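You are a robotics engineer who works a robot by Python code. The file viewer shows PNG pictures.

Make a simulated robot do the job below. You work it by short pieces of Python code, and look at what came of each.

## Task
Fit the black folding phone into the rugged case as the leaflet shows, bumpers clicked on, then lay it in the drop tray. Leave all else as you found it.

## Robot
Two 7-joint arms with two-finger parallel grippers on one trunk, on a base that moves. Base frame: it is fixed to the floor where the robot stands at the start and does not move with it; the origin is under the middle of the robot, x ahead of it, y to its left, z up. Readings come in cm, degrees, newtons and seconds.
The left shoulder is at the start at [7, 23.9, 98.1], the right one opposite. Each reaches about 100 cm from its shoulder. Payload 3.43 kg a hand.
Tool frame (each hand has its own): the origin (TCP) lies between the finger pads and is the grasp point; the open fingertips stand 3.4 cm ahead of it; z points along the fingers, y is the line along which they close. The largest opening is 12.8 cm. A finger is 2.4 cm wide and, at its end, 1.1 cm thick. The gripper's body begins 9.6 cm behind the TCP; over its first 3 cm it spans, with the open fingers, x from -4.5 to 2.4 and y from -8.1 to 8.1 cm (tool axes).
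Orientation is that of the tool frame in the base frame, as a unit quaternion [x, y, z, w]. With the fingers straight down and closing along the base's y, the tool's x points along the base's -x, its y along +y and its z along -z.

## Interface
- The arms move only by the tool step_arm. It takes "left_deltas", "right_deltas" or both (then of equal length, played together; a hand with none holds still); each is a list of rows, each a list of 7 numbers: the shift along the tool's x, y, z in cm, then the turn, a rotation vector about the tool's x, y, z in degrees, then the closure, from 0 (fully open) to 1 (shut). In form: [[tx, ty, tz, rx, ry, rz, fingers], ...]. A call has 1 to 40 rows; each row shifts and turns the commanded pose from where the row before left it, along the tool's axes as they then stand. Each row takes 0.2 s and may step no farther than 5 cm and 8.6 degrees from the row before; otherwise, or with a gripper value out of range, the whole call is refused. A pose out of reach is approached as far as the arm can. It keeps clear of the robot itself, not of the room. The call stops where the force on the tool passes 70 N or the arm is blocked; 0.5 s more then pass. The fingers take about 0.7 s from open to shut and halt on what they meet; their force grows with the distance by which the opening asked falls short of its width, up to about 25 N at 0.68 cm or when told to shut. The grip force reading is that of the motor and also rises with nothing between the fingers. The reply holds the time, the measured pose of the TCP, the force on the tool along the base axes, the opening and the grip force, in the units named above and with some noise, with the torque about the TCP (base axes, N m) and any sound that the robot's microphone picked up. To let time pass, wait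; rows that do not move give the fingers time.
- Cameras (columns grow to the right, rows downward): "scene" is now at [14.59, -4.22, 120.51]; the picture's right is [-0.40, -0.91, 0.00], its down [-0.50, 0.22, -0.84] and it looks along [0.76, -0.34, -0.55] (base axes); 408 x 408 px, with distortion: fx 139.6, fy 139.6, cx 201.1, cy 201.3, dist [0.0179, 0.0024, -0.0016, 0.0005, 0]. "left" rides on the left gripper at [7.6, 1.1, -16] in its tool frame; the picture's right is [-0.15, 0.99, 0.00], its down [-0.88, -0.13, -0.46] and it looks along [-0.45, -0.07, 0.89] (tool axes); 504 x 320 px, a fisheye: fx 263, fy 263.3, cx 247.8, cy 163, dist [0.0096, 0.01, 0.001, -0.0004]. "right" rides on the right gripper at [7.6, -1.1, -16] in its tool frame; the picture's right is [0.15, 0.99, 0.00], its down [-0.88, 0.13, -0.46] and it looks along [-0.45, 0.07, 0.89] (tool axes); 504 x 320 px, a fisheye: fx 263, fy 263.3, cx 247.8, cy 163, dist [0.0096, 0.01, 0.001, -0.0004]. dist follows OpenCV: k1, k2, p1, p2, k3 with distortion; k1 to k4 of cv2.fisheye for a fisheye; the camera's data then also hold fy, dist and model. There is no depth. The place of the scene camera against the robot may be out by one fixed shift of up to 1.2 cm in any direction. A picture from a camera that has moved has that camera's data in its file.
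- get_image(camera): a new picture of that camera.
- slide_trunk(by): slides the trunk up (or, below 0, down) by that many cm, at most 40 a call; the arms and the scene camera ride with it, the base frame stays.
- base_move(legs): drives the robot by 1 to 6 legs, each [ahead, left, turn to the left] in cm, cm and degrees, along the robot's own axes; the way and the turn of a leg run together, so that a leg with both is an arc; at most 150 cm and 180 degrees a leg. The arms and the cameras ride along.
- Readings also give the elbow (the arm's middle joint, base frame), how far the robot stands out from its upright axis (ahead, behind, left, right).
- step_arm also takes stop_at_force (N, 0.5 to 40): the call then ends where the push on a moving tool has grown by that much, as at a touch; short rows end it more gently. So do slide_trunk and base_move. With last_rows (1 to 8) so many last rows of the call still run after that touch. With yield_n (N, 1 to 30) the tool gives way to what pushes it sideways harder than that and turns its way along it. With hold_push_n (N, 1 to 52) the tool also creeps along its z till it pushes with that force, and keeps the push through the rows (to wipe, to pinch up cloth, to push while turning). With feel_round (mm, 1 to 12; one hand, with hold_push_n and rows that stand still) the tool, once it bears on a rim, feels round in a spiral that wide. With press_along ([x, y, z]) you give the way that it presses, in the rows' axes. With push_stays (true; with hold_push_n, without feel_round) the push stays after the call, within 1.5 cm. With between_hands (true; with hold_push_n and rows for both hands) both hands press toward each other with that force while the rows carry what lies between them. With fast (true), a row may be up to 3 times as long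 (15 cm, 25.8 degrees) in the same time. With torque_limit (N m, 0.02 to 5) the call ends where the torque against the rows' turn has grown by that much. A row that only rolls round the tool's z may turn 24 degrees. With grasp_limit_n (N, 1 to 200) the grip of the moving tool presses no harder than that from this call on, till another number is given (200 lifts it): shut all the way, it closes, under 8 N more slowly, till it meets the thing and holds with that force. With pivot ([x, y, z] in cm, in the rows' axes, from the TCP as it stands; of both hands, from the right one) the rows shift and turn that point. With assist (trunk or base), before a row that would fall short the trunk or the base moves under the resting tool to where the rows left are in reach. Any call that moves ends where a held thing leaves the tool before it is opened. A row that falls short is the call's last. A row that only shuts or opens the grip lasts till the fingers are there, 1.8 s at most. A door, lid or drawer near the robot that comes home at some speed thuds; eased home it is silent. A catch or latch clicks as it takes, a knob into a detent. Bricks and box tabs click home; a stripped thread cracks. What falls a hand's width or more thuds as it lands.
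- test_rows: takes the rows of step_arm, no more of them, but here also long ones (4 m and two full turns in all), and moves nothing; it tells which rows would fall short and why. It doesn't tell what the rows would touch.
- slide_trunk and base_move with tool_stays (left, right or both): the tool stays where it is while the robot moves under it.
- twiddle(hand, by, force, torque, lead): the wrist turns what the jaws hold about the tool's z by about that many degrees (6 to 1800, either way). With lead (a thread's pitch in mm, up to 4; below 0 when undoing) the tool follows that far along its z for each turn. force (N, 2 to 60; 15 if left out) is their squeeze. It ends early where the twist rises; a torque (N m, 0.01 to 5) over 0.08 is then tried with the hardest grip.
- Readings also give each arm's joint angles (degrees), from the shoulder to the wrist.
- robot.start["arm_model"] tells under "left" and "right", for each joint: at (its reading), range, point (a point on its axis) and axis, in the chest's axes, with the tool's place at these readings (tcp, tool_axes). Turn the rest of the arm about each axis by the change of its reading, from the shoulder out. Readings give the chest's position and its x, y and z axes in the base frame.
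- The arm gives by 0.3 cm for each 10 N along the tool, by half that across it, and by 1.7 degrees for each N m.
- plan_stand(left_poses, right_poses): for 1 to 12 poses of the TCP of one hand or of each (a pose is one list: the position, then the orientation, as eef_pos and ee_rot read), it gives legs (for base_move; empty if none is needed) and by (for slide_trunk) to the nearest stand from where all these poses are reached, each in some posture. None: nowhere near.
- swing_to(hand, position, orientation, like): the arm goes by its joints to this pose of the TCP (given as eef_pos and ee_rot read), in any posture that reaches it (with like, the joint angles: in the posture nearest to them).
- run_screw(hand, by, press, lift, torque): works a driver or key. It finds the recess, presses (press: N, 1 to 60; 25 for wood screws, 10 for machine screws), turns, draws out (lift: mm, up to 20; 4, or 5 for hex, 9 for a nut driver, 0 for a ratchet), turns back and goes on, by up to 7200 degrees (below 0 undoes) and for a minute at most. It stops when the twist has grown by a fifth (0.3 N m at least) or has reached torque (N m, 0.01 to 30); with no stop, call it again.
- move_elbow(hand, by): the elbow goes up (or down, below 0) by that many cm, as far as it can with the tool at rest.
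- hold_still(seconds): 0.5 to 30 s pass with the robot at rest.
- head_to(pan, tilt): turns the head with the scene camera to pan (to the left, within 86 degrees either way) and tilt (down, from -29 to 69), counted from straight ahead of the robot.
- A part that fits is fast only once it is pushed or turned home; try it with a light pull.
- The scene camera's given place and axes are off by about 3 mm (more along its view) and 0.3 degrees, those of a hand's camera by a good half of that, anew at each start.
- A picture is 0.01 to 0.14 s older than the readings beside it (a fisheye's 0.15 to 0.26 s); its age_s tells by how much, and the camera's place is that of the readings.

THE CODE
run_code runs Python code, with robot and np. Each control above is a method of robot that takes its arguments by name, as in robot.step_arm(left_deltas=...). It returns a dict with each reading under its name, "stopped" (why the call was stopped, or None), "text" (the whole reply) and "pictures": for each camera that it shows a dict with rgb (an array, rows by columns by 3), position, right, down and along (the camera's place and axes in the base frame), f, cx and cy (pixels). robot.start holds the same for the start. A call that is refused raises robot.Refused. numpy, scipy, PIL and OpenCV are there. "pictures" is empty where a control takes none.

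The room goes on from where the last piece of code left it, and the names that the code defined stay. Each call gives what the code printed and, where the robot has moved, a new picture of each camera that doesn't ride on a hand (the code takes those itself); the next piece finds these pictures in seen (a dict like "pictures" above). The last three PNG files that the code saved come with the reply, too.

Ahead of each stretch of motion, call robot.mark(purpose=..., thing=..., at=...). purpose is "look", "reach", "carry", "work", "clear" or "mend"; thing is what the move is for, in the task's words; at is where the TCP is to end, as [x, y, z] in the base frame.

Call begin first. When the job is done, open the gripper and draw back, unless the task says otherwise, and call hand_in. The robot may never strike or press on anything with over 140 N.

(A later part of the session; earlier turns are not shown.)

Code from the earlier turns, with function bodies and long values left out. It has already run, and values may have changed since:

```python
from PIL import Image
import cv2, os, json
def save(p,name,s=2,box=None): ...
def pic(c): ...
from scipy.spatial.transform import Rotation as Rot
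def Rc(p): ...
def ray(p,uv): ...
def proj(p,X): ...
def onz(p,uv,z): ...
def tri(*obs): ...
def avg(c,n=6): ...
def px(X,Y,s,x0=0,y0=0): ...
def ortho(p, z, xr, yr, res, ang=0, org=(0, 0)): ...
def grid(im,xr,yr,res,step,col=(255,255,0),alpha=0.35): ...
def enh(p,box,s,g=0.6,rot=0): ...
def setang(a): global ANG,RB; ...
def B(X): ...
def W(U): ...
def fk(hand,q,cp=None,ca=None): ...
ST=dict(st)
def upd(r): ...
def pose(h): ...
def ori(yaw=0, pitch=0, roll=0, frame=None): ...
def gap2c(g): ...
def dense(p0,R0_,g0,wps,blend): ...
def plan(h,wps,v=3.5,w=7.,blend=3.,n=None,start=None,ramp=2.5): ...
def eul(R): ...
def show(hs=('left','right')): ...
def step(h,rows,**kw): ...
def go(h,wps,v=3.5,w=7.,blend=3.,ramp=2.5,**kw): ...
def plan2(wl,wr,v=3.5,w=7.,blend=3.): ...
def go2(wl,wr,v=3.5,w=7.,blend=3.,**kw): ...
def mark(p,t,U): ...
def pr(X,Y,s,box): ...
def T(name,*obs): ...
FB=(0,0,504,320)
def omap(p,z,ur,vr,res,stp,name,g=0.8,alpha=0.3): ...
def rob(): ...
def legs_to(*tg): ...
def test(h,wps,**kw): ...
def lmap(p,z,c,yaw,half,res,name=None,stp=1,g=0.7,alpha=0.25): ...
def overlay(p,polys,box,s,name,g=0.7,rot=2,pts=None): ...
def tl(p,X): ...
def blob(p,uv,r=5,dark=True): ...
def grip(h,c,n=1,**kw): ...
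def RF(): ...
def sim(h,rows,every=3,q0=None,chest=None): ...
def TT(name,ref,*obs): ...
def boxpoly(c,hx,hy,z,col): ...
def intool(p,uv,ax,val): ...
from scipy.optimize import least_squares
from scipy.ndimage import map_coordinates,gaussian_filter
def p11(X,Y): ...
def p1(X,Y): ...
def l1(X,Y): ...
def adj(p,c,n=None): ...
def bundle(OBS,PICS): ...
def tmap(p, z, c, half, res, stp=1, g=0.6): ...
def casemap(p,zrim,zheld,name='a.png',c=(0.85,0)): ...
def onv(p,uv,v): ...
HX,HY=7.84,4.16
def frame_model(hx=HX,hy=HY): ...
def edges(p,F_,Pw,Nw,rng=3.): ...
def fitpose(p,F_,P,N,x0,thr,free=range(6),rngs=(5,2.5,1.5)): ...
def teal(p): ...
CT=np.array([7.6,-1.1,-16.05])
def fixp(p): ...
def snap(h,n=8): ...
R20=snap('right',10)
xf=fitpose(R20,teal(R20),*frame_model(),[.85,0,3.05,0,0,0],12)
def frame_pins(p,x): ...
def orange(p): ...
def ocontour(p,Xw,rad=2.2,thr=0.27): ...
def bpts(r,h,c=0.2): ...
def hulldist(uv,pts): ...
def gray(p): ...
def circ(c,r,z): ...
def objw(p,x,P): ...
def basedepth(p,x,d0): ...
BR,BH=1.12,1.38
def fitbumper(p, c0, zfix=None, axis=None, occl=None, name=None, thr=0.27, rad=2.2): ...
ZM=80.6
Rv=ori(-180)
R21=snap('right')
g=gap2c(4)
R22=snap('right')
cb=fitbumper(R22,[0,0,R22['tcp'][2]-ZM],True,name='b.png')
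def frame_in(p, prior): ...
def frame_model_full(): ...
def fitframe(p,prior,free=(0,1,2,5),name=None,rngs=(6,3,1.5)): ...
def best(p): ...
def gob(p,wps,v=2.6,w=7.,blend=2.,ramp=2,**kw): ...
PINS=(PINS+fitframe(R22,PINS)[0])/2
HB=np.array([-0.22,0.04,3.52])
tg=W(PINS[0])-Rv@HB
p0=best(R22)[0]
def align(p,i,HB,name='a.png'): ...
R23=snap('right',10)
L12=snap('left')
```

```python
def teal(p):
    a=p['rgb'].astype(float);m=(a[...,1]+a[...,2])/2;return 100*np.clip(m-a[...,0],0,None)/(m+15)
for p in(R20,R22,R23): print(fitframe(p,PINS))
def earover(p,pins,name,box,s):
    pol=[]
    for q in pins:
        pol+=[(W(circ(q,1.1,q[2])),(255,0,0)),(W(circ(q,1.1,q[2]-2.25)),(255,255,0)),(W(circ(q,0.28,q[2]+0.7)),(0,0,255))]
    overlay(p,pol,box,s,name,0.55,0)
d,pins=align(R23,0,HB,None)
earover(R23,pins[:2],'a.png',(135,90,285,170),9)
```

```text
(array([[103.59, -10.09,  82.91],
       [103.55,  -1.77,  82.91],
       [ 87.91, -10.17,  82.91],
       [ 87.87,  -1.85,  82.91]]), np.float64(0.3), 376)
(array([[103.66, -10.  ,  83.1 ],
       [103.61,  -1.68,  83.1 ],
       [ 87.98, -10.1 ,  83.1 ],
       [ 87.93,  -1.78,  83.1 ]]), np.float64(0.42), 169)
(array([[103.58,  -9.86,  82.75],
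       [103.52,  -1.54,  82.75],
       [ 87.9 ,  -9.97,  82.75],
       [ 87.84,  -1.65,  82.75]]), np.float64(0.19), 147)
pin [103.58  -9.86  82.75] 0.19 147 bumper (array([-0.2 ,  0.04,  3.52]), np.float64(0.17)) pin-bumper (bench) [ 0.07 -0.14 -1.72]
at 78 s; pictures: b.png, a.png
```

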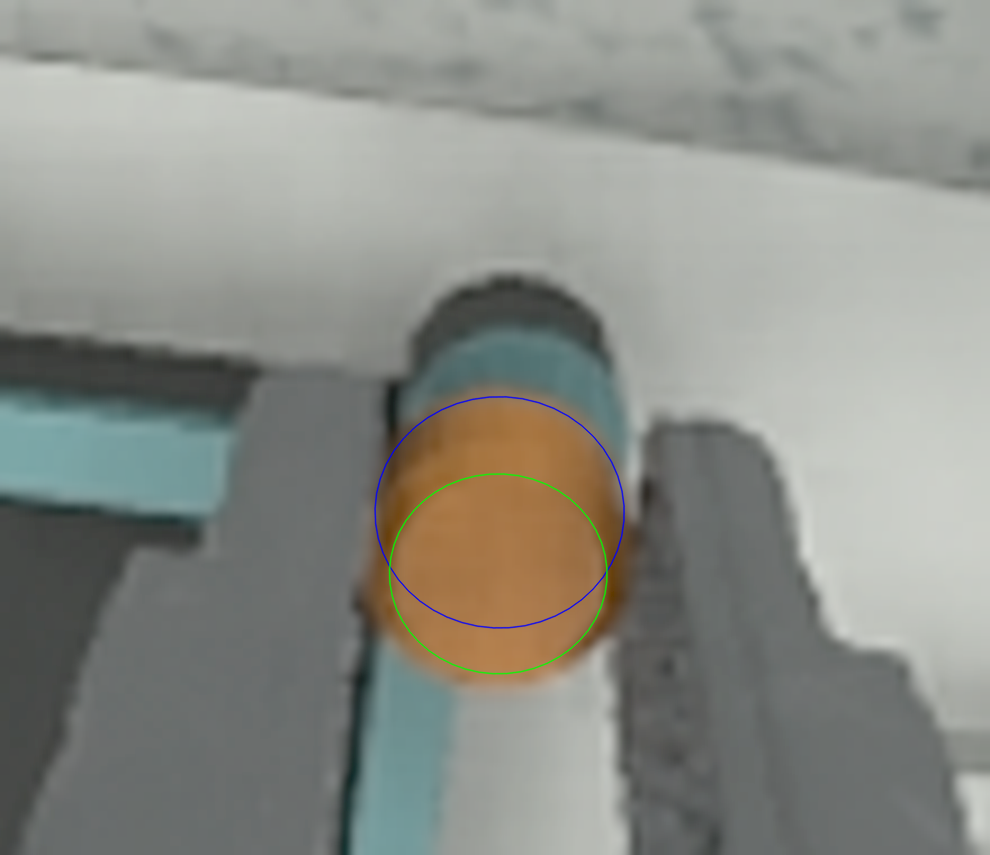

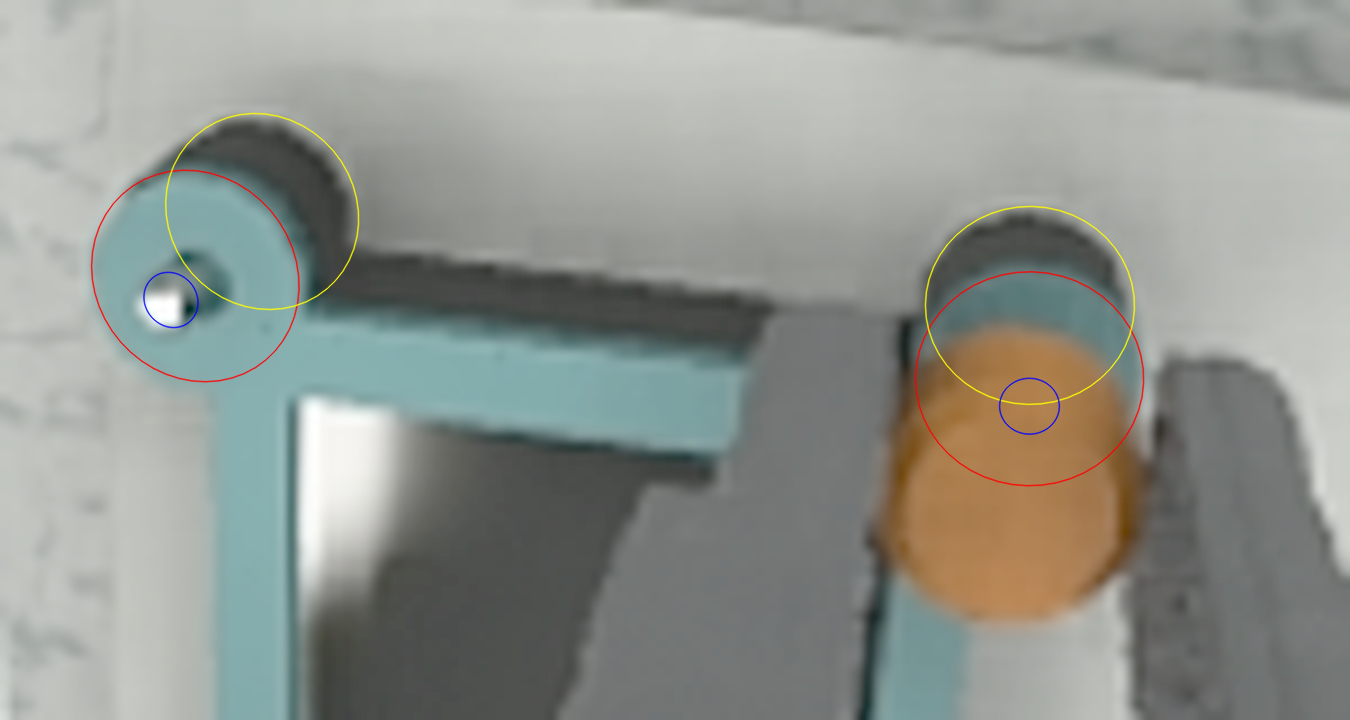

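```python
def brows(ds,g=1.):
    R=pose('right')[1];return [[float(x) for x in R.T@W(d)]+[0,0,0,g] for d in ds]
mark('work','bumper',B(tg))
step('right',brows([[0,-0.05,-0.2],[0,0,-0.3]]+[[0,0,-0.15]]*10),stop_at_force=4)
R24=snap('right',10);d,pins=align(R24,0,HB,None);print(B(R24['tcp']))
earover(R24,pins[:2],'a.png',(135,90,285,170),9)
L12=snap('left');enh(L12,(40,110,150,220),9,0.6,2).save('c.png')
```

```text
t 81.1 stopped: stopped in row 12 (right hand): the force on the tool changed by as much as was asked; the commanded pose now lies on the row's line, as far along as the tool got
right bench [103.64  -9.94  86.56] ypr [-179.73    0.15   -0.21] F [-1.07  1.02 -0.6 ] T [-0.13  0.04 -0.06] gap 2.2 grip 24.9 elbow [ 93.56 -40.16 122.78] q [91.5, 26.2, -114.6, 71.3, -80.5, 67.6, 77.2]
  > right joints allow a turn about the tool's z of: [100.0, -250.0]
  > heard: snap
  > stops so far: 1
  > stopped in row 12 (right hand): the force on the tool changed by as much as was asked; the commanded pose now lies on the row's line, as far along as the tool got
pin [103.64 -10.03  82.98] 0.2 121 bumper (array([-0.2 ,  0.04,  3.52]), np.float64(0.18)) pin-bumper (bench) [ 0.04 -0.04  0.02]
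[103.8   -9.95  86.47]
at 81 s; pictures: scene, b.png, a.png, c.png
```

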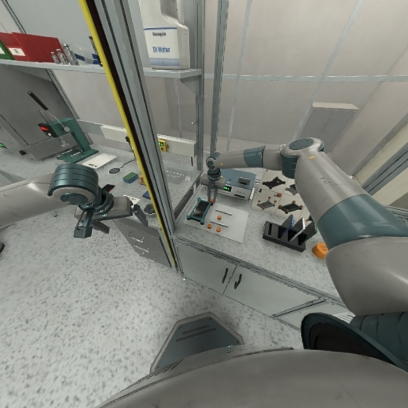

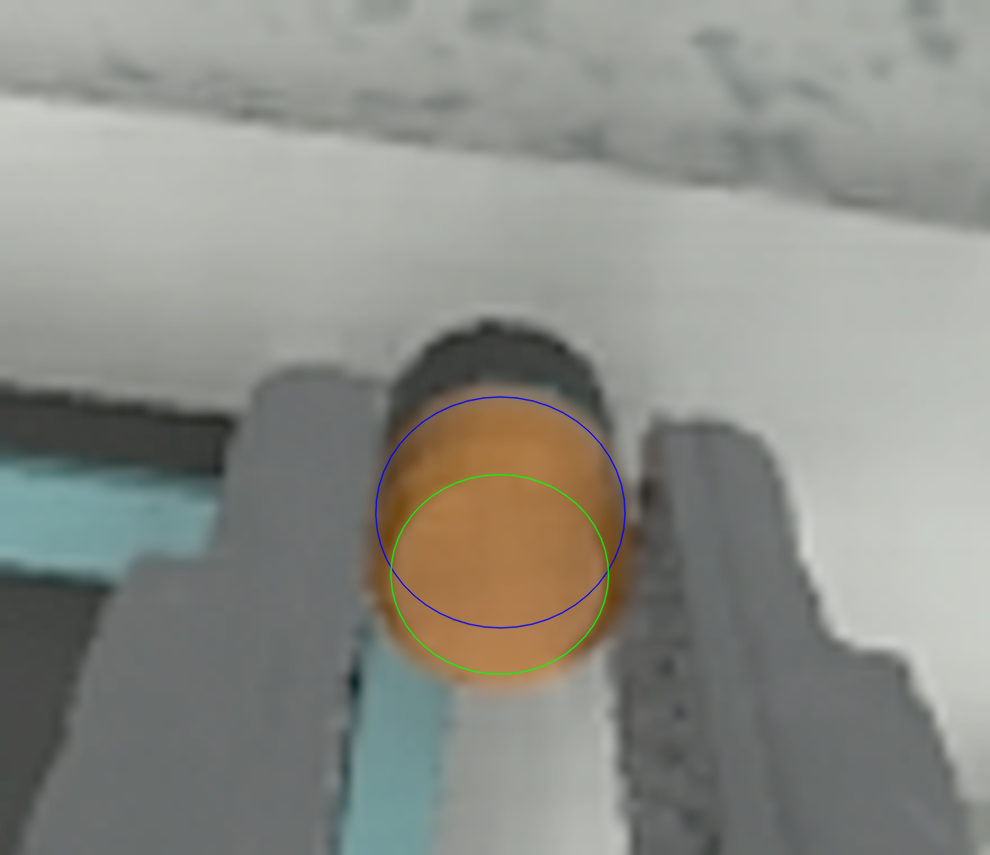

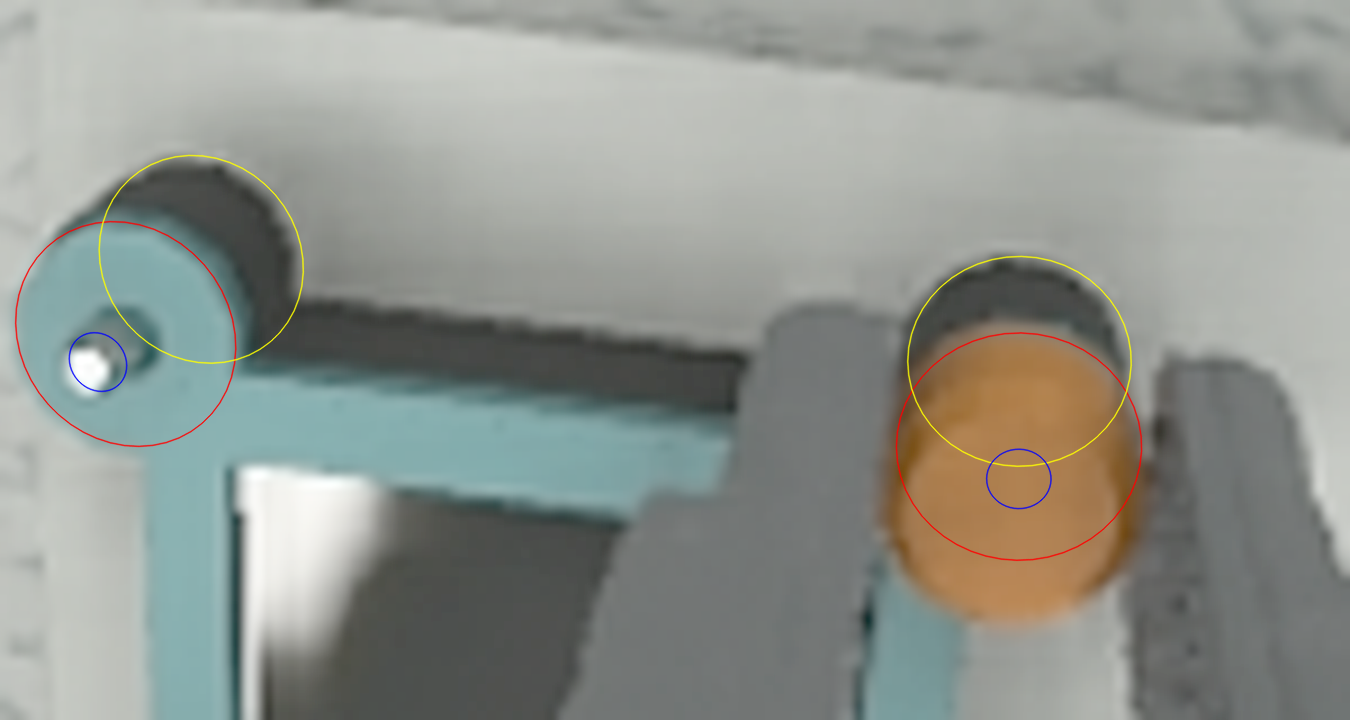

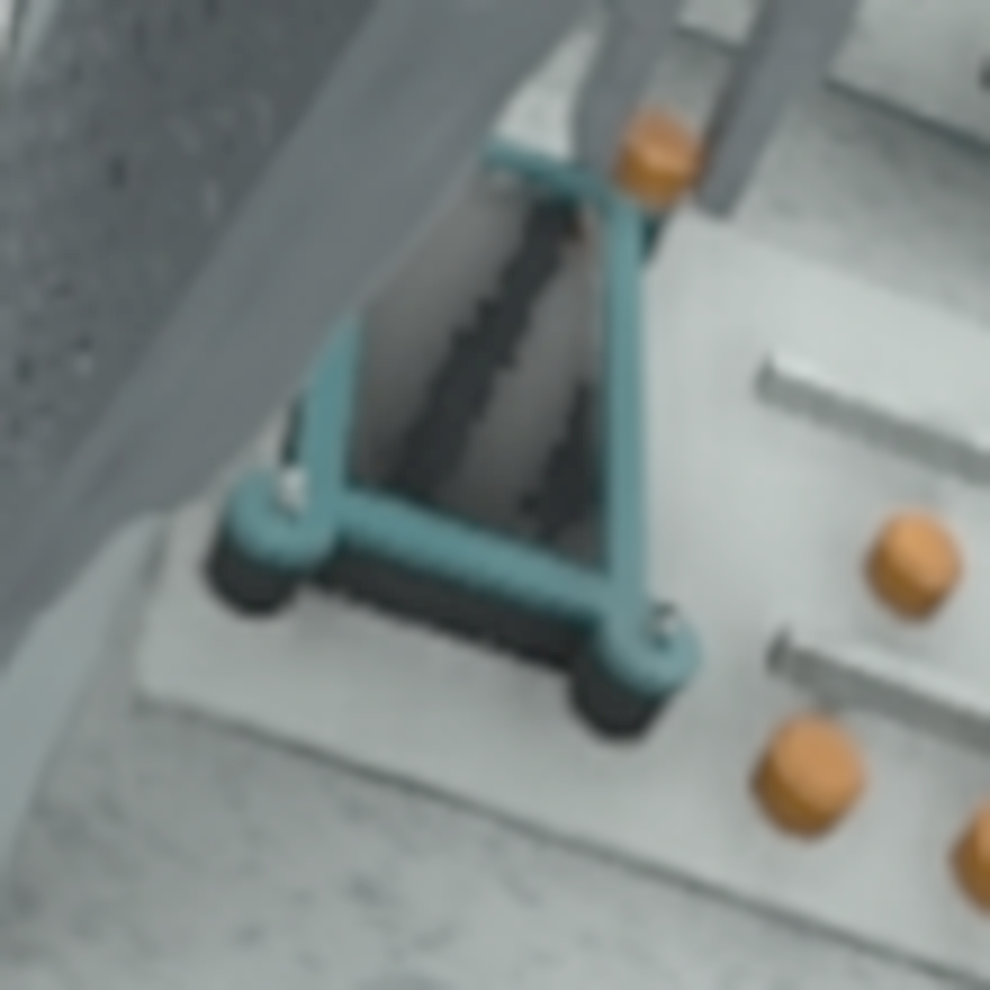

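```python
step('right',brows([[0,0,-0.12]]*6),stop_at_force=12)
Ra=snap('right');La=snap('left');d,pins=align(Ra,0,HB,None);print(B(Ra['tcp']))
step('right',brows([[0,0,0.15]]*2+[[0,0,0]]*3))
Rb=snap('right');Lb=snap('left');d,pins=align(Rb,0,HB,None);print(B(Rb['tcp']))
Image.fromarray(np.vstack([np.array(enh(p,(120,90,290,170),7,0.55,0)) for p in(Ra,Rb)])).save('a.png')
Image.fromarray(np.hstack([np.array(enh(p,(60,110,140,220),8,0.6,2)) for p in(La,Lb)])).save('c.png')
```

```text
t 83.2 stopped: stopped in row 6 (right hand): the force on the tool changed by as much as was asked; the commanded pose now lies on the row's line, as far along as the tool got
right bench [103.64  -9.95  86.56] ypr [-179.73   -0.21   -0.15] F [ 0.5 -1.2  0.8] T [-0.07  0.02  0.  ] gap 2.18 grip 24.7 elbow [ 93.51 -40.25 122.65] q [91.5, 26.2, -114.6, 71.4, -80.8, 67.5, 77.4]
  > right joints allow a turn about the tool's z of: [100.0, -250.0]
  > stops so far: 1
  > stopped in row 6 (right hand): the force on the tool changed by as much as was asked; the commanded pose now lies on the row's line, as far along as the tool got
pin [103.66 -10.07  82.98] 0.21 123 bumper (array([-0.21,  0.05,  3.52]), np.float64(0.16)) pin-bumper (bench) [ 0.04 -0.05  0.04]
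[103.83  -9.98  86.47]
t 84.3 stopped: None
right bench [103.75  -9.83  86.86] ypr [-179.62   -0.3    -0.28] F [ 1.04 -0.92 -2.1 ] T [-0.09 -0.09  0.04] gap 2.18 grip 24.7 elbow [ 93.39 -40.54 122.84] q [91.7, 26.2, -114.6, 71.6, -80.8, 67.6, 77.5]
  > left_mean force: [-0.01, 0.29, 0.13]
  > right_mean force: [0.65, -0.56, -2.48]
  > right joints allow a turn about the tool's z of: [100.0, -250.0]
  > stops so far: 1
pin [103.64  -9.8   83.18] 0.21 121 bumper (array([-0.2 ,  0.05,  3.52]), np.float64(0.18)) pin-bumper (bench) [ 0.04 -0.04 -0.01]
[103.79  -9.72  86.71]
at 84 s; pictures: scene, b.png, a.png, c.png
```

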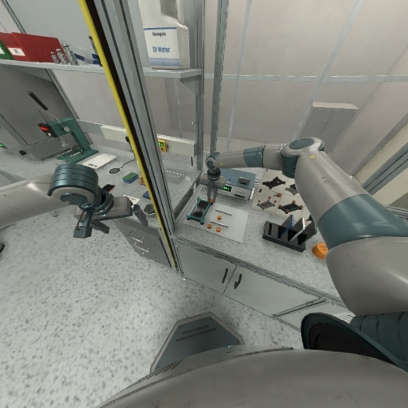

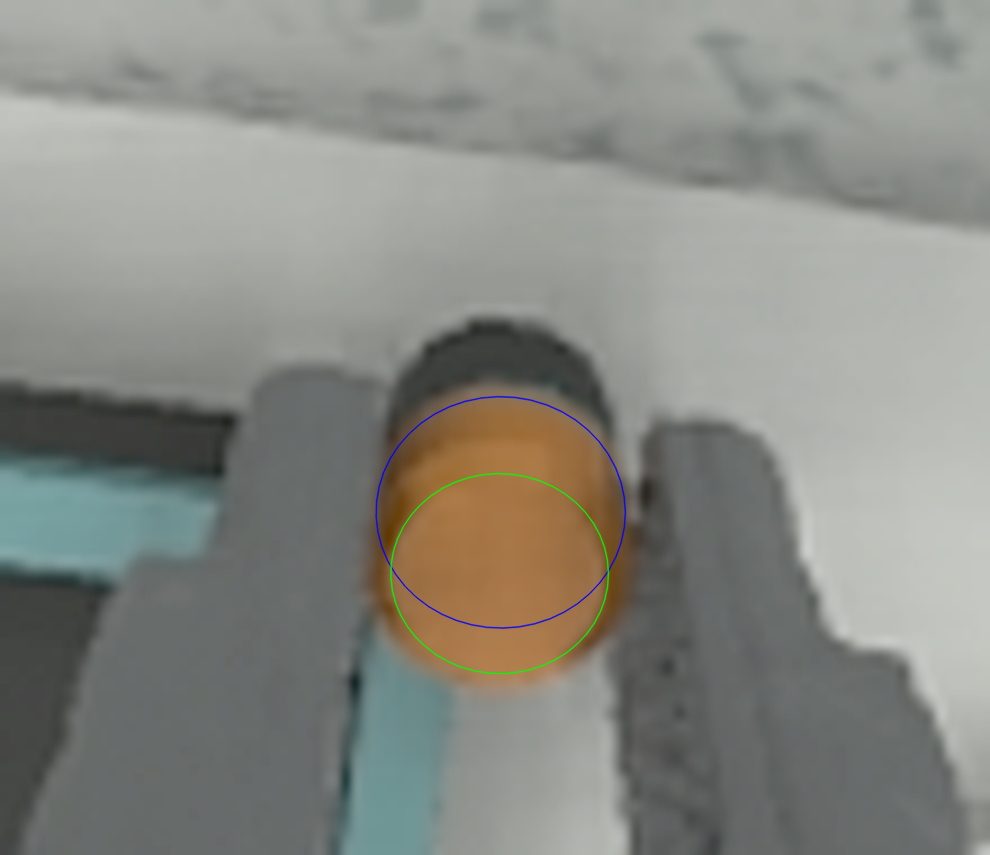

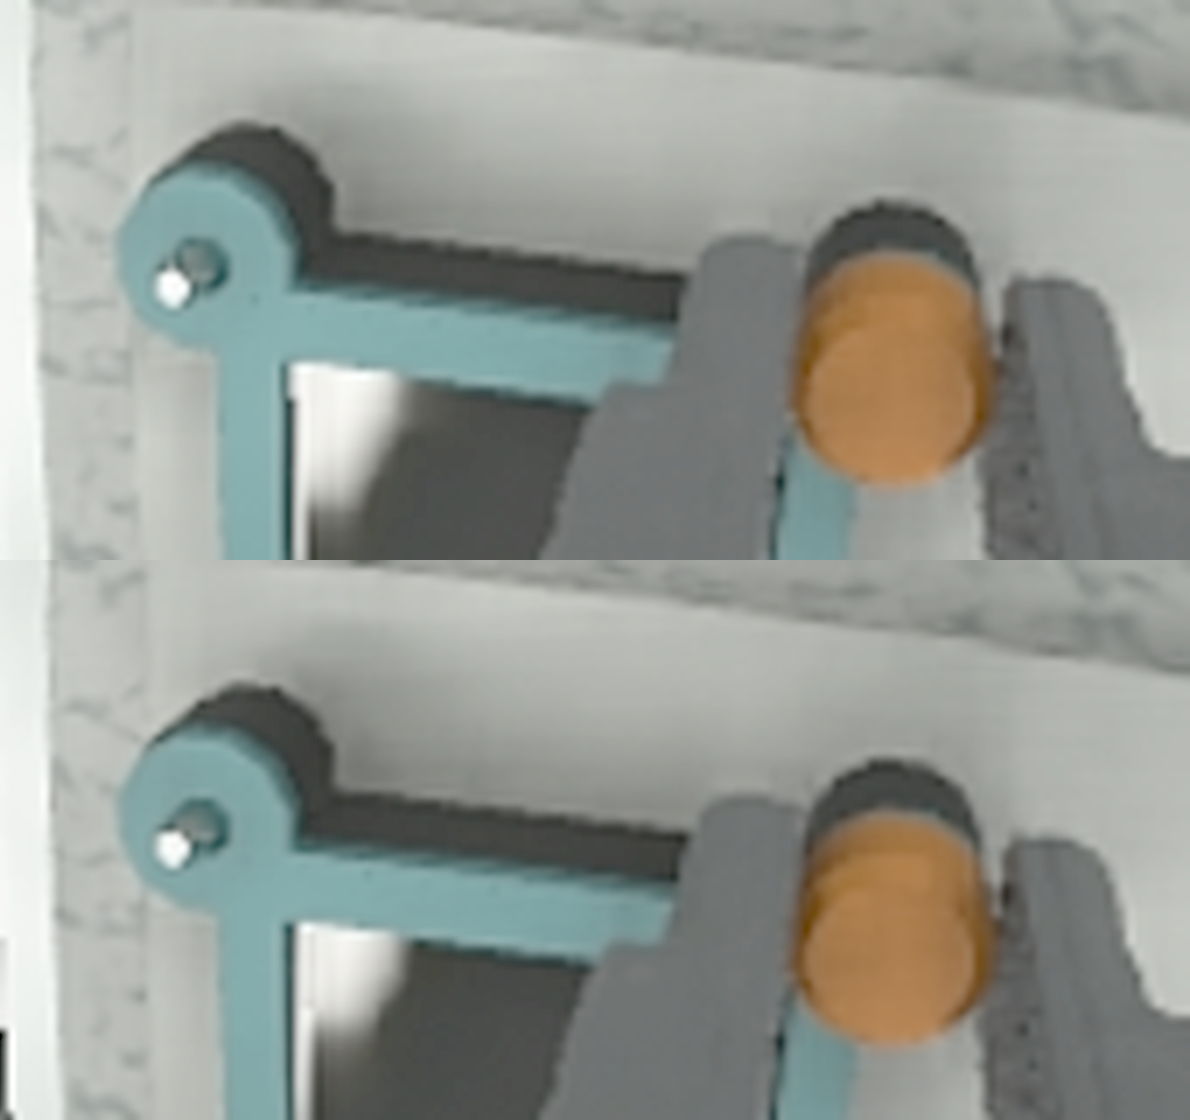

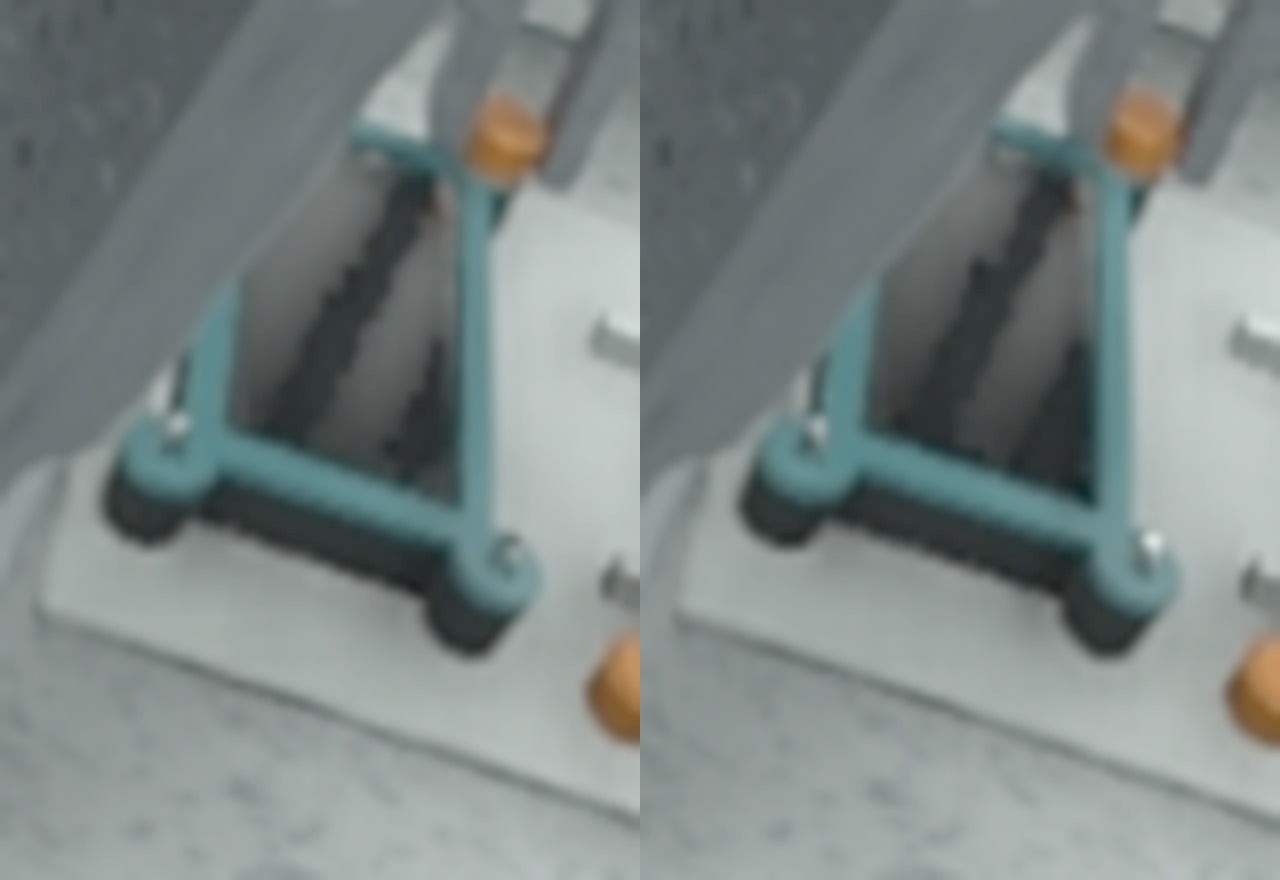

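```python
def release(gap=4):
    mark('clear','bumper',B(pose('right')[0])+[0,0,2])
    step('right',brows([[0,0,-0.15]]*2)+[[0,0,0,0,0,0,gap2c(gap)]])
release()
mark('reach','bumper',[87.05,-19.65,84.2])
p0,R0_=pose('right')
go('right',[(p0+[0,0,2.8],Rv),(W([87.05,-19.65,88.6]),Rv),(W([87.05,-19.65,86.0]),Rv)],v=3,blend=[1.0,1.3],ramp=2)
R25=snap('right');print(B(R25['tcp']))
cb=fitbumper(R25,[0,0,R25['tcp'][2]-ZM],True,name='b.png');print(cb,fitbumper(R25,cb[0]))
print(fitframe(R25,PINS,name='a.png'))
```

```text
t 85.2 stopped: None
right bench [103.53  -9.81  86.48] ypr [-179.62   -0.21   -0.15] F [ 0.7   1.07 -0.5 ] T [ 0.01 -0.01  0.01] gap 4.0 grip 0.0 elbow [ 93.31 -40.22 122.75] q [91.5, 26.1, -114.6, 71.5, -80.9, 67.5, 77.6]
  > right joints allow a turn about the tool's z of: [100.0, -250.0]
  > stops so far: 1
t 87.7 stopped: None
right bench [ 87.21 -19.69  85.89] ypr [179.8    0.32   0.17] F [ 0.69 -0.83  0.1 ] T [-0.01 -0.    0.  ] gap 4.0 grip 0.0 elbow [ 94.24 -49.03 125.35] q [96.0, 38.0, -120.5, 113.6, -96.6, 63.5, 110.6]
  > right joints allow a turn about the tool's z of: [60.0, -280.0]
  > stops so far: 1
[ 87.24 -19.71  85.85]
(array([-0.2 , -0.07,  5.25]), np.float64(0.11)) (array([-0.2 , -0.07,  5.25]), np.float64(0.12))
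(array([[103.7 ,  -9.96,  83.  ],
       [103.59,  -1.64,  83.  ],
       [ 88.02, -10.16,  83.  ],
       [ 87.92,  -1.84,  83.  ]]), np.float64(0.45), 203)
at 88 s; pictures: scene, b.png, a.png
```

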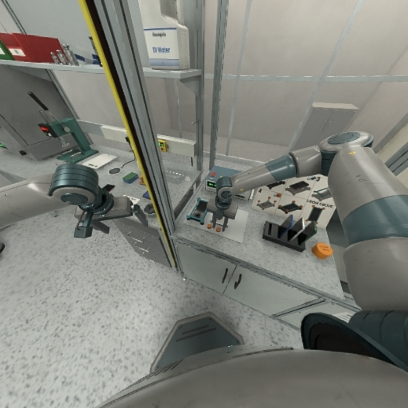

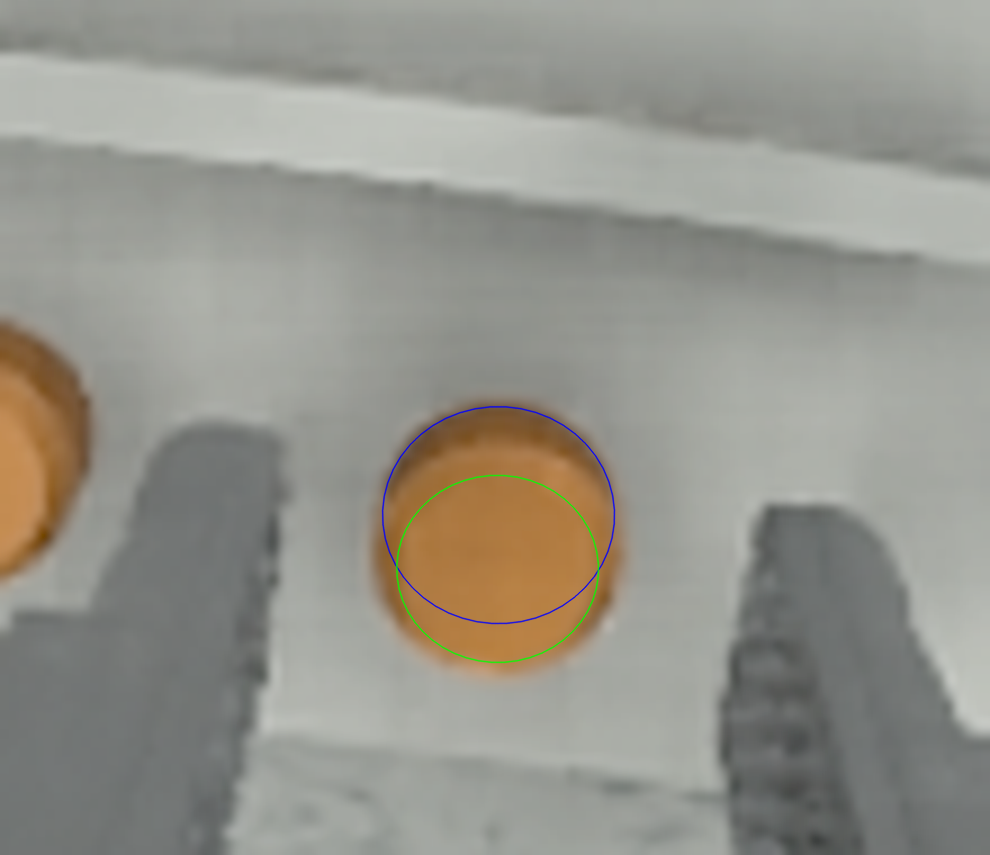

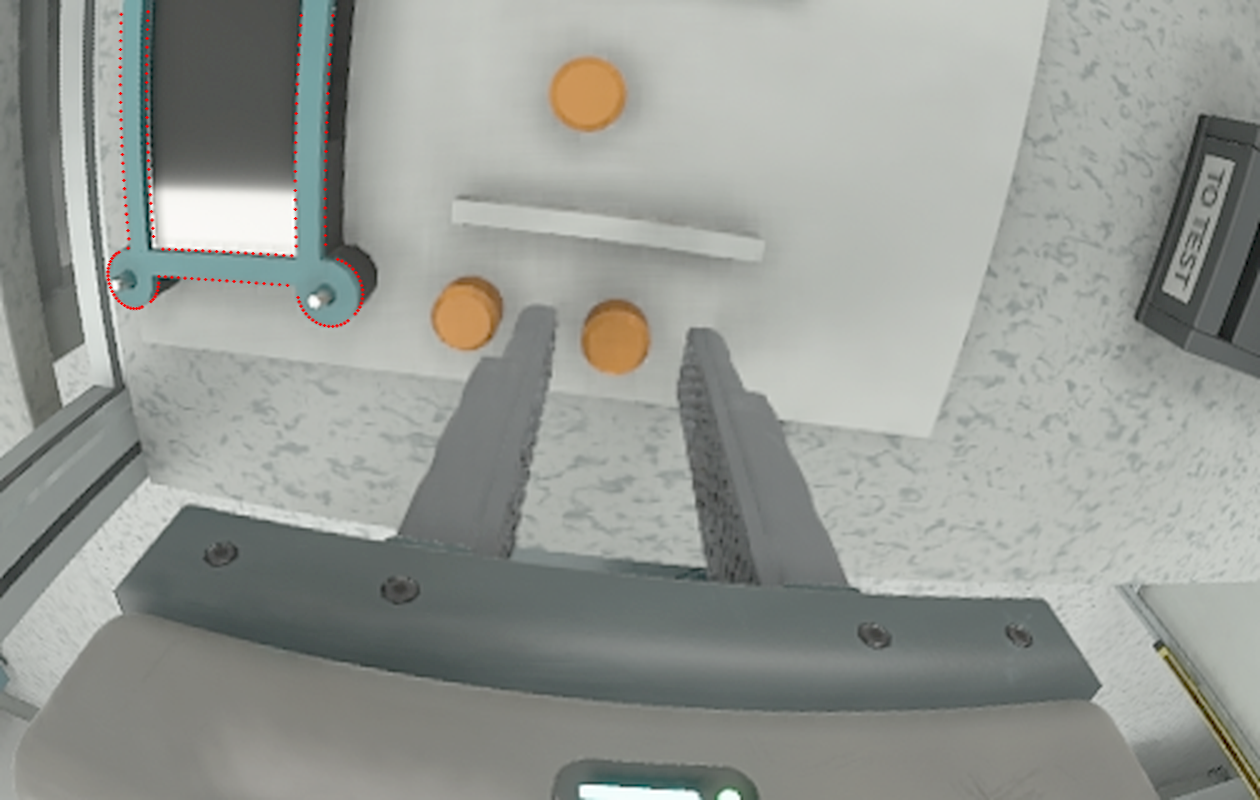

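```python
g=gap2c(4)
step('right',[[-0.04,-0.02,0.35,0,0,0,g],[-0.04,-0.02,0.55,0,0,0,gap2c(3.8)],[-0.02,0,0.5,0,0,0,gap2c(3.6)],[0,0,0.27,0,0,0,gap2c(3.3)],[0,0,0,0,0,0,1]])
R26=snap('right');print(B(R26['tcp']))
c1=fitbumper(R26,[0,0,R26['tcp'][2]-ZM],True);c2=fitbumper(R26,c1[0]);print(c1,c2)
HB=(c1[0]+c2[0])/2
if abs(ST['right_finger_gap']-2.2)<0.15:
    tg=W([87.9,-10.02,82.92])-Rv@HB
    mark('carry','bumper',B(tg))
    p0=best(R26)[0]
    gob(R26,[(p0+[0,0,4.9],Rv),(tg+[0,0,2.7],Rv),(tg+[0,0,1.6],Rv)],v=2,blend=[2,0.6])
    R27=snap('right',10);d,pins=align(R27,2,HB)
    earover(R27,pins[2:],'c.png',(135,90,285,170),9)
```

```text
t 89.4 stopped: None
right bench [ 87.   -19.68  84.2 ] ypr [179.68  -0.     0.  ] F [ 1.01 -0.51 -0.6 ] T [-0.01 -0.   -0.04] gap 2.2 grip 25.3 elbow [ 94.24 -48.79 124.34] q [94.2, 37.5, -120.9, 113.0, -98.8, 62.6, 111.5]
  > right joints allow a turn about the tool's z of: [60.0, -280.0]
  > stops so far: 1
[ 86.99 -19.76  84.12]
(array([-0.04,  0.04,  3.52]), np.float64(0.14)) (array([-0.08,  0.05,  3.61]), np.float64(0.14))
t 92.0 stopped: None
right bench [87.94 -9.97 88.38] ypr [179.91   0.26  -0.19] F [-0.88  0.45 -0.3 ] T [ 0.04 -0.02 -0.02] gap 2.2 grip 25.5 elbow [ 93.53 -40.65 126.12] q [96.4, 26.7, -116.6, 100.5, -88.5, 65.3, 106.8]
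  > right joints allow a turn about the tool's z of: [70.0, -270.0]
  > stops so far: 1
pin [88.05 -9.97 82.94] 0.41 191 bumper (array([-0.04,  0.05,  3.56]), np.float64(0.23)) pin-bumper (bench) [ 0.05  0.03 -1.83]
at 92 s; pictures: scene, a.png, b.png, c.png
```

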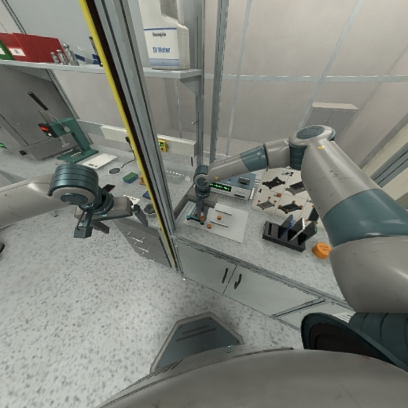

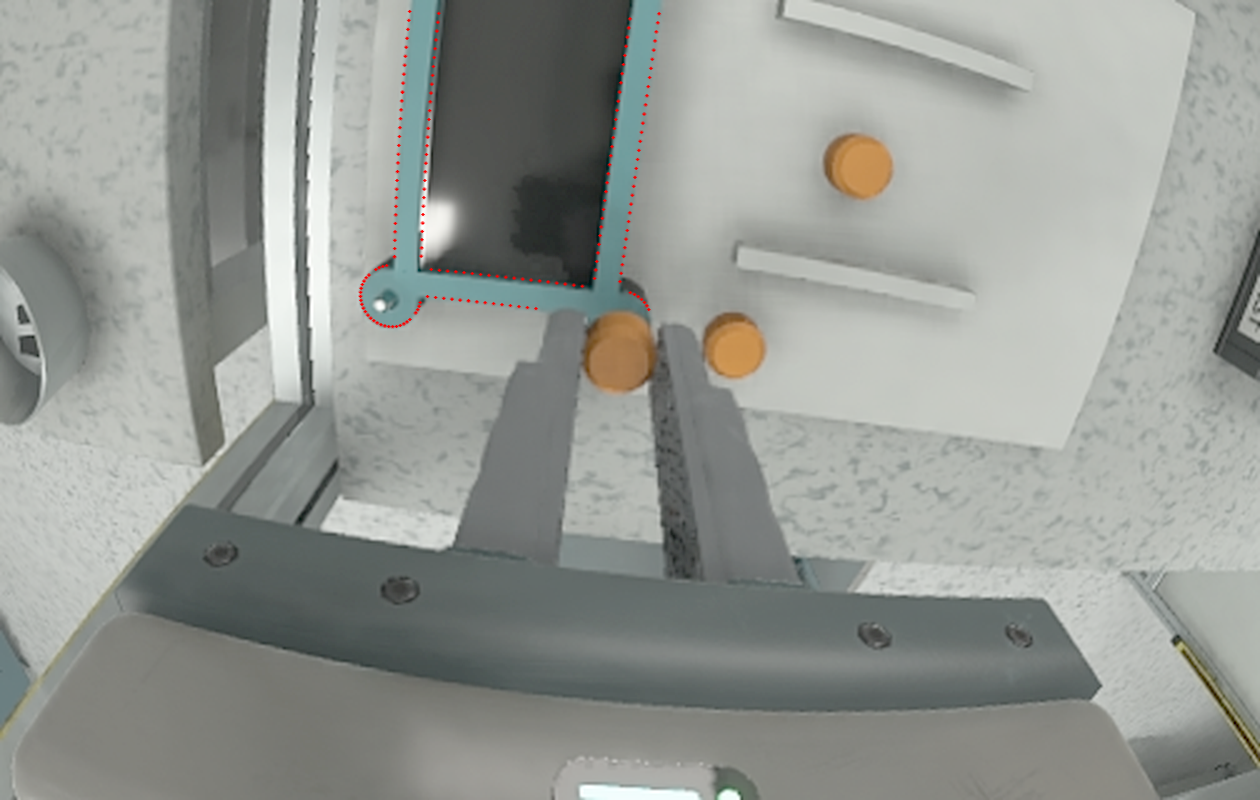

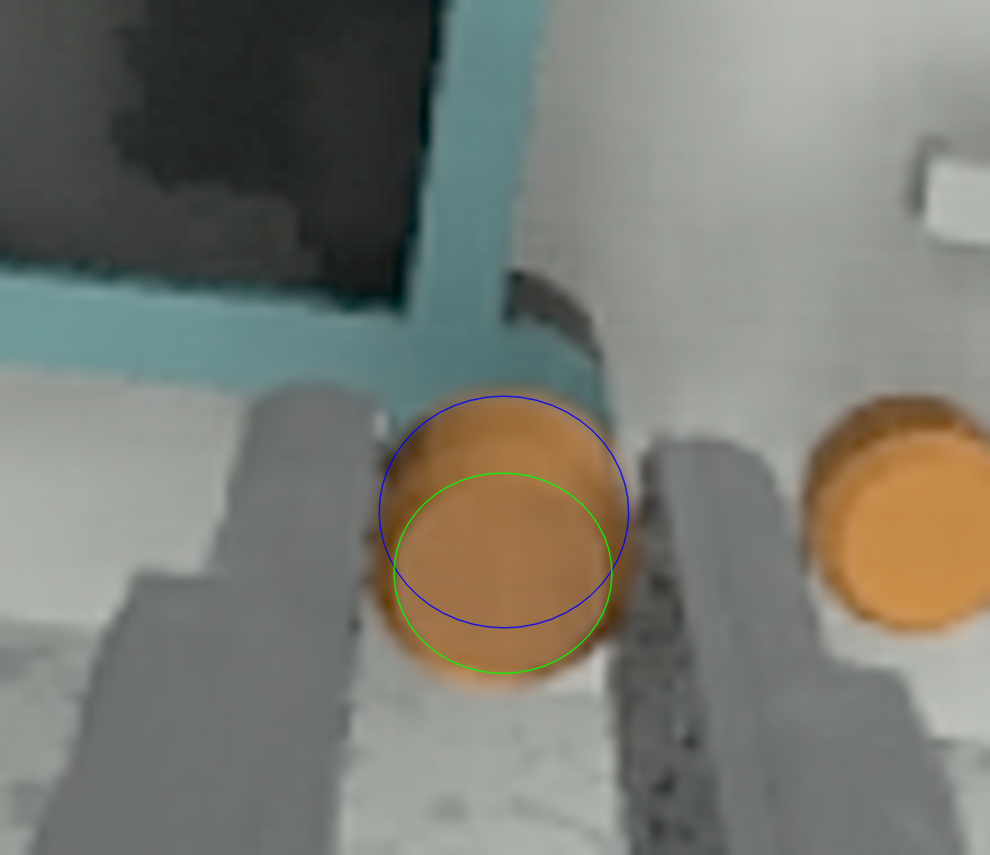

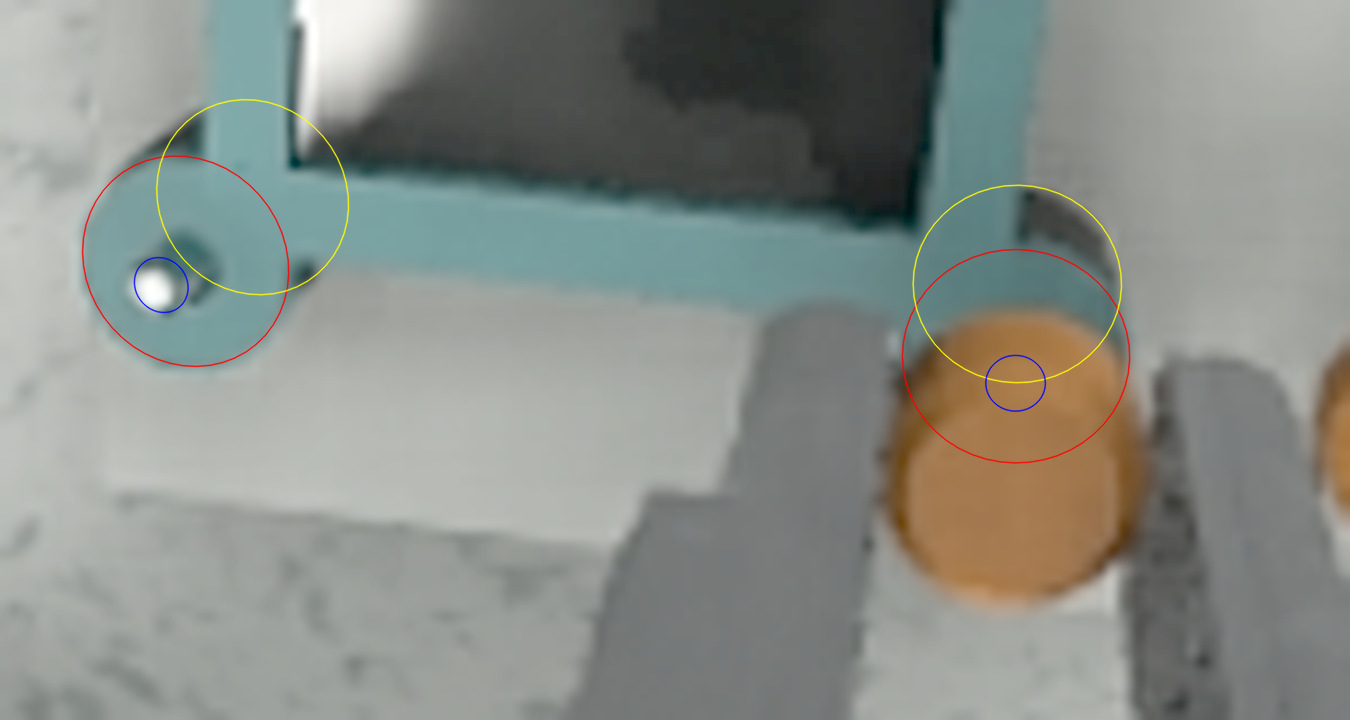

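```python
mark('work','bumper',B(tg))
def press(dxy,i,HB,depth):
    n=int(np.ceil((depth+0.75-0.6)/0.15))
    step('right',brows([[dxy[0],dxy[1],-0.25],[0,0,-0.35]]+[[0,0,-0.15]]*n),stop_at_force=11)
    snapd='snap' in ST['text']
    Ra=snap('right');d,pins=align(Ra,i,HB,None);print(B(Ra['tcp']));ps=[Ra]
    if snapd and abs(d[2])<0.3:
        step('right',brows([[0,0,0.15]]*2+[[0,0,0]]*3))
        Rb=snap('right');d,pins=align(Rb,i,HB,None);print(B(Rb['tcp']));ps.append(Rb)
    Image.fromarray(np.vstack([np.array(enh(p,(120,60,370,170),5,0.55,0)) for p in ps])).save('a.png')
    enh(snap('left'),(40,110,150,220),9,0.6,2).save('c.png');return ps
ps=press([0.01,0.08],2,HB,1.83)
```

```text
t 94.4 stopped: stopped in row 10 (right hand): the force on the tool changed by as much as was asked; the commanded pose now lies on the row's line, as far along as the tool got
right bench [87.99 -9.66 87.28] ypr [179.91   0.26  -0.19] F [-0.03  0.41  0.2 ] T [ 0.04 -0.03 -0.01] gap 2.2 grip 25.2 elbow [ 93.17 -40.77 125.21] q [95.3, 26.3, -116.6, 99.7, -89.2, 64.9, 106.8]
  > right joints allow a turn about the tool's z of: [60.0, -270.0]
  > stops so far: 1
  > stopped in row 10 (right hand): the force on the tool changed by as much as was asked; the commanded pose now lies on the row's line, as far along as the tool got
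pin [ 88.03 -10.09  82.95] 0.49 181 bumper (array([-0.05,  0.04,  3.56]), np.float64(0.24)) pin-bumper (bench) [ 0.06 -0.3  -0.74]
[88.03 -9.76 87.25]
at 94 s; pictures: scene, b.png, a.png, c.png
```

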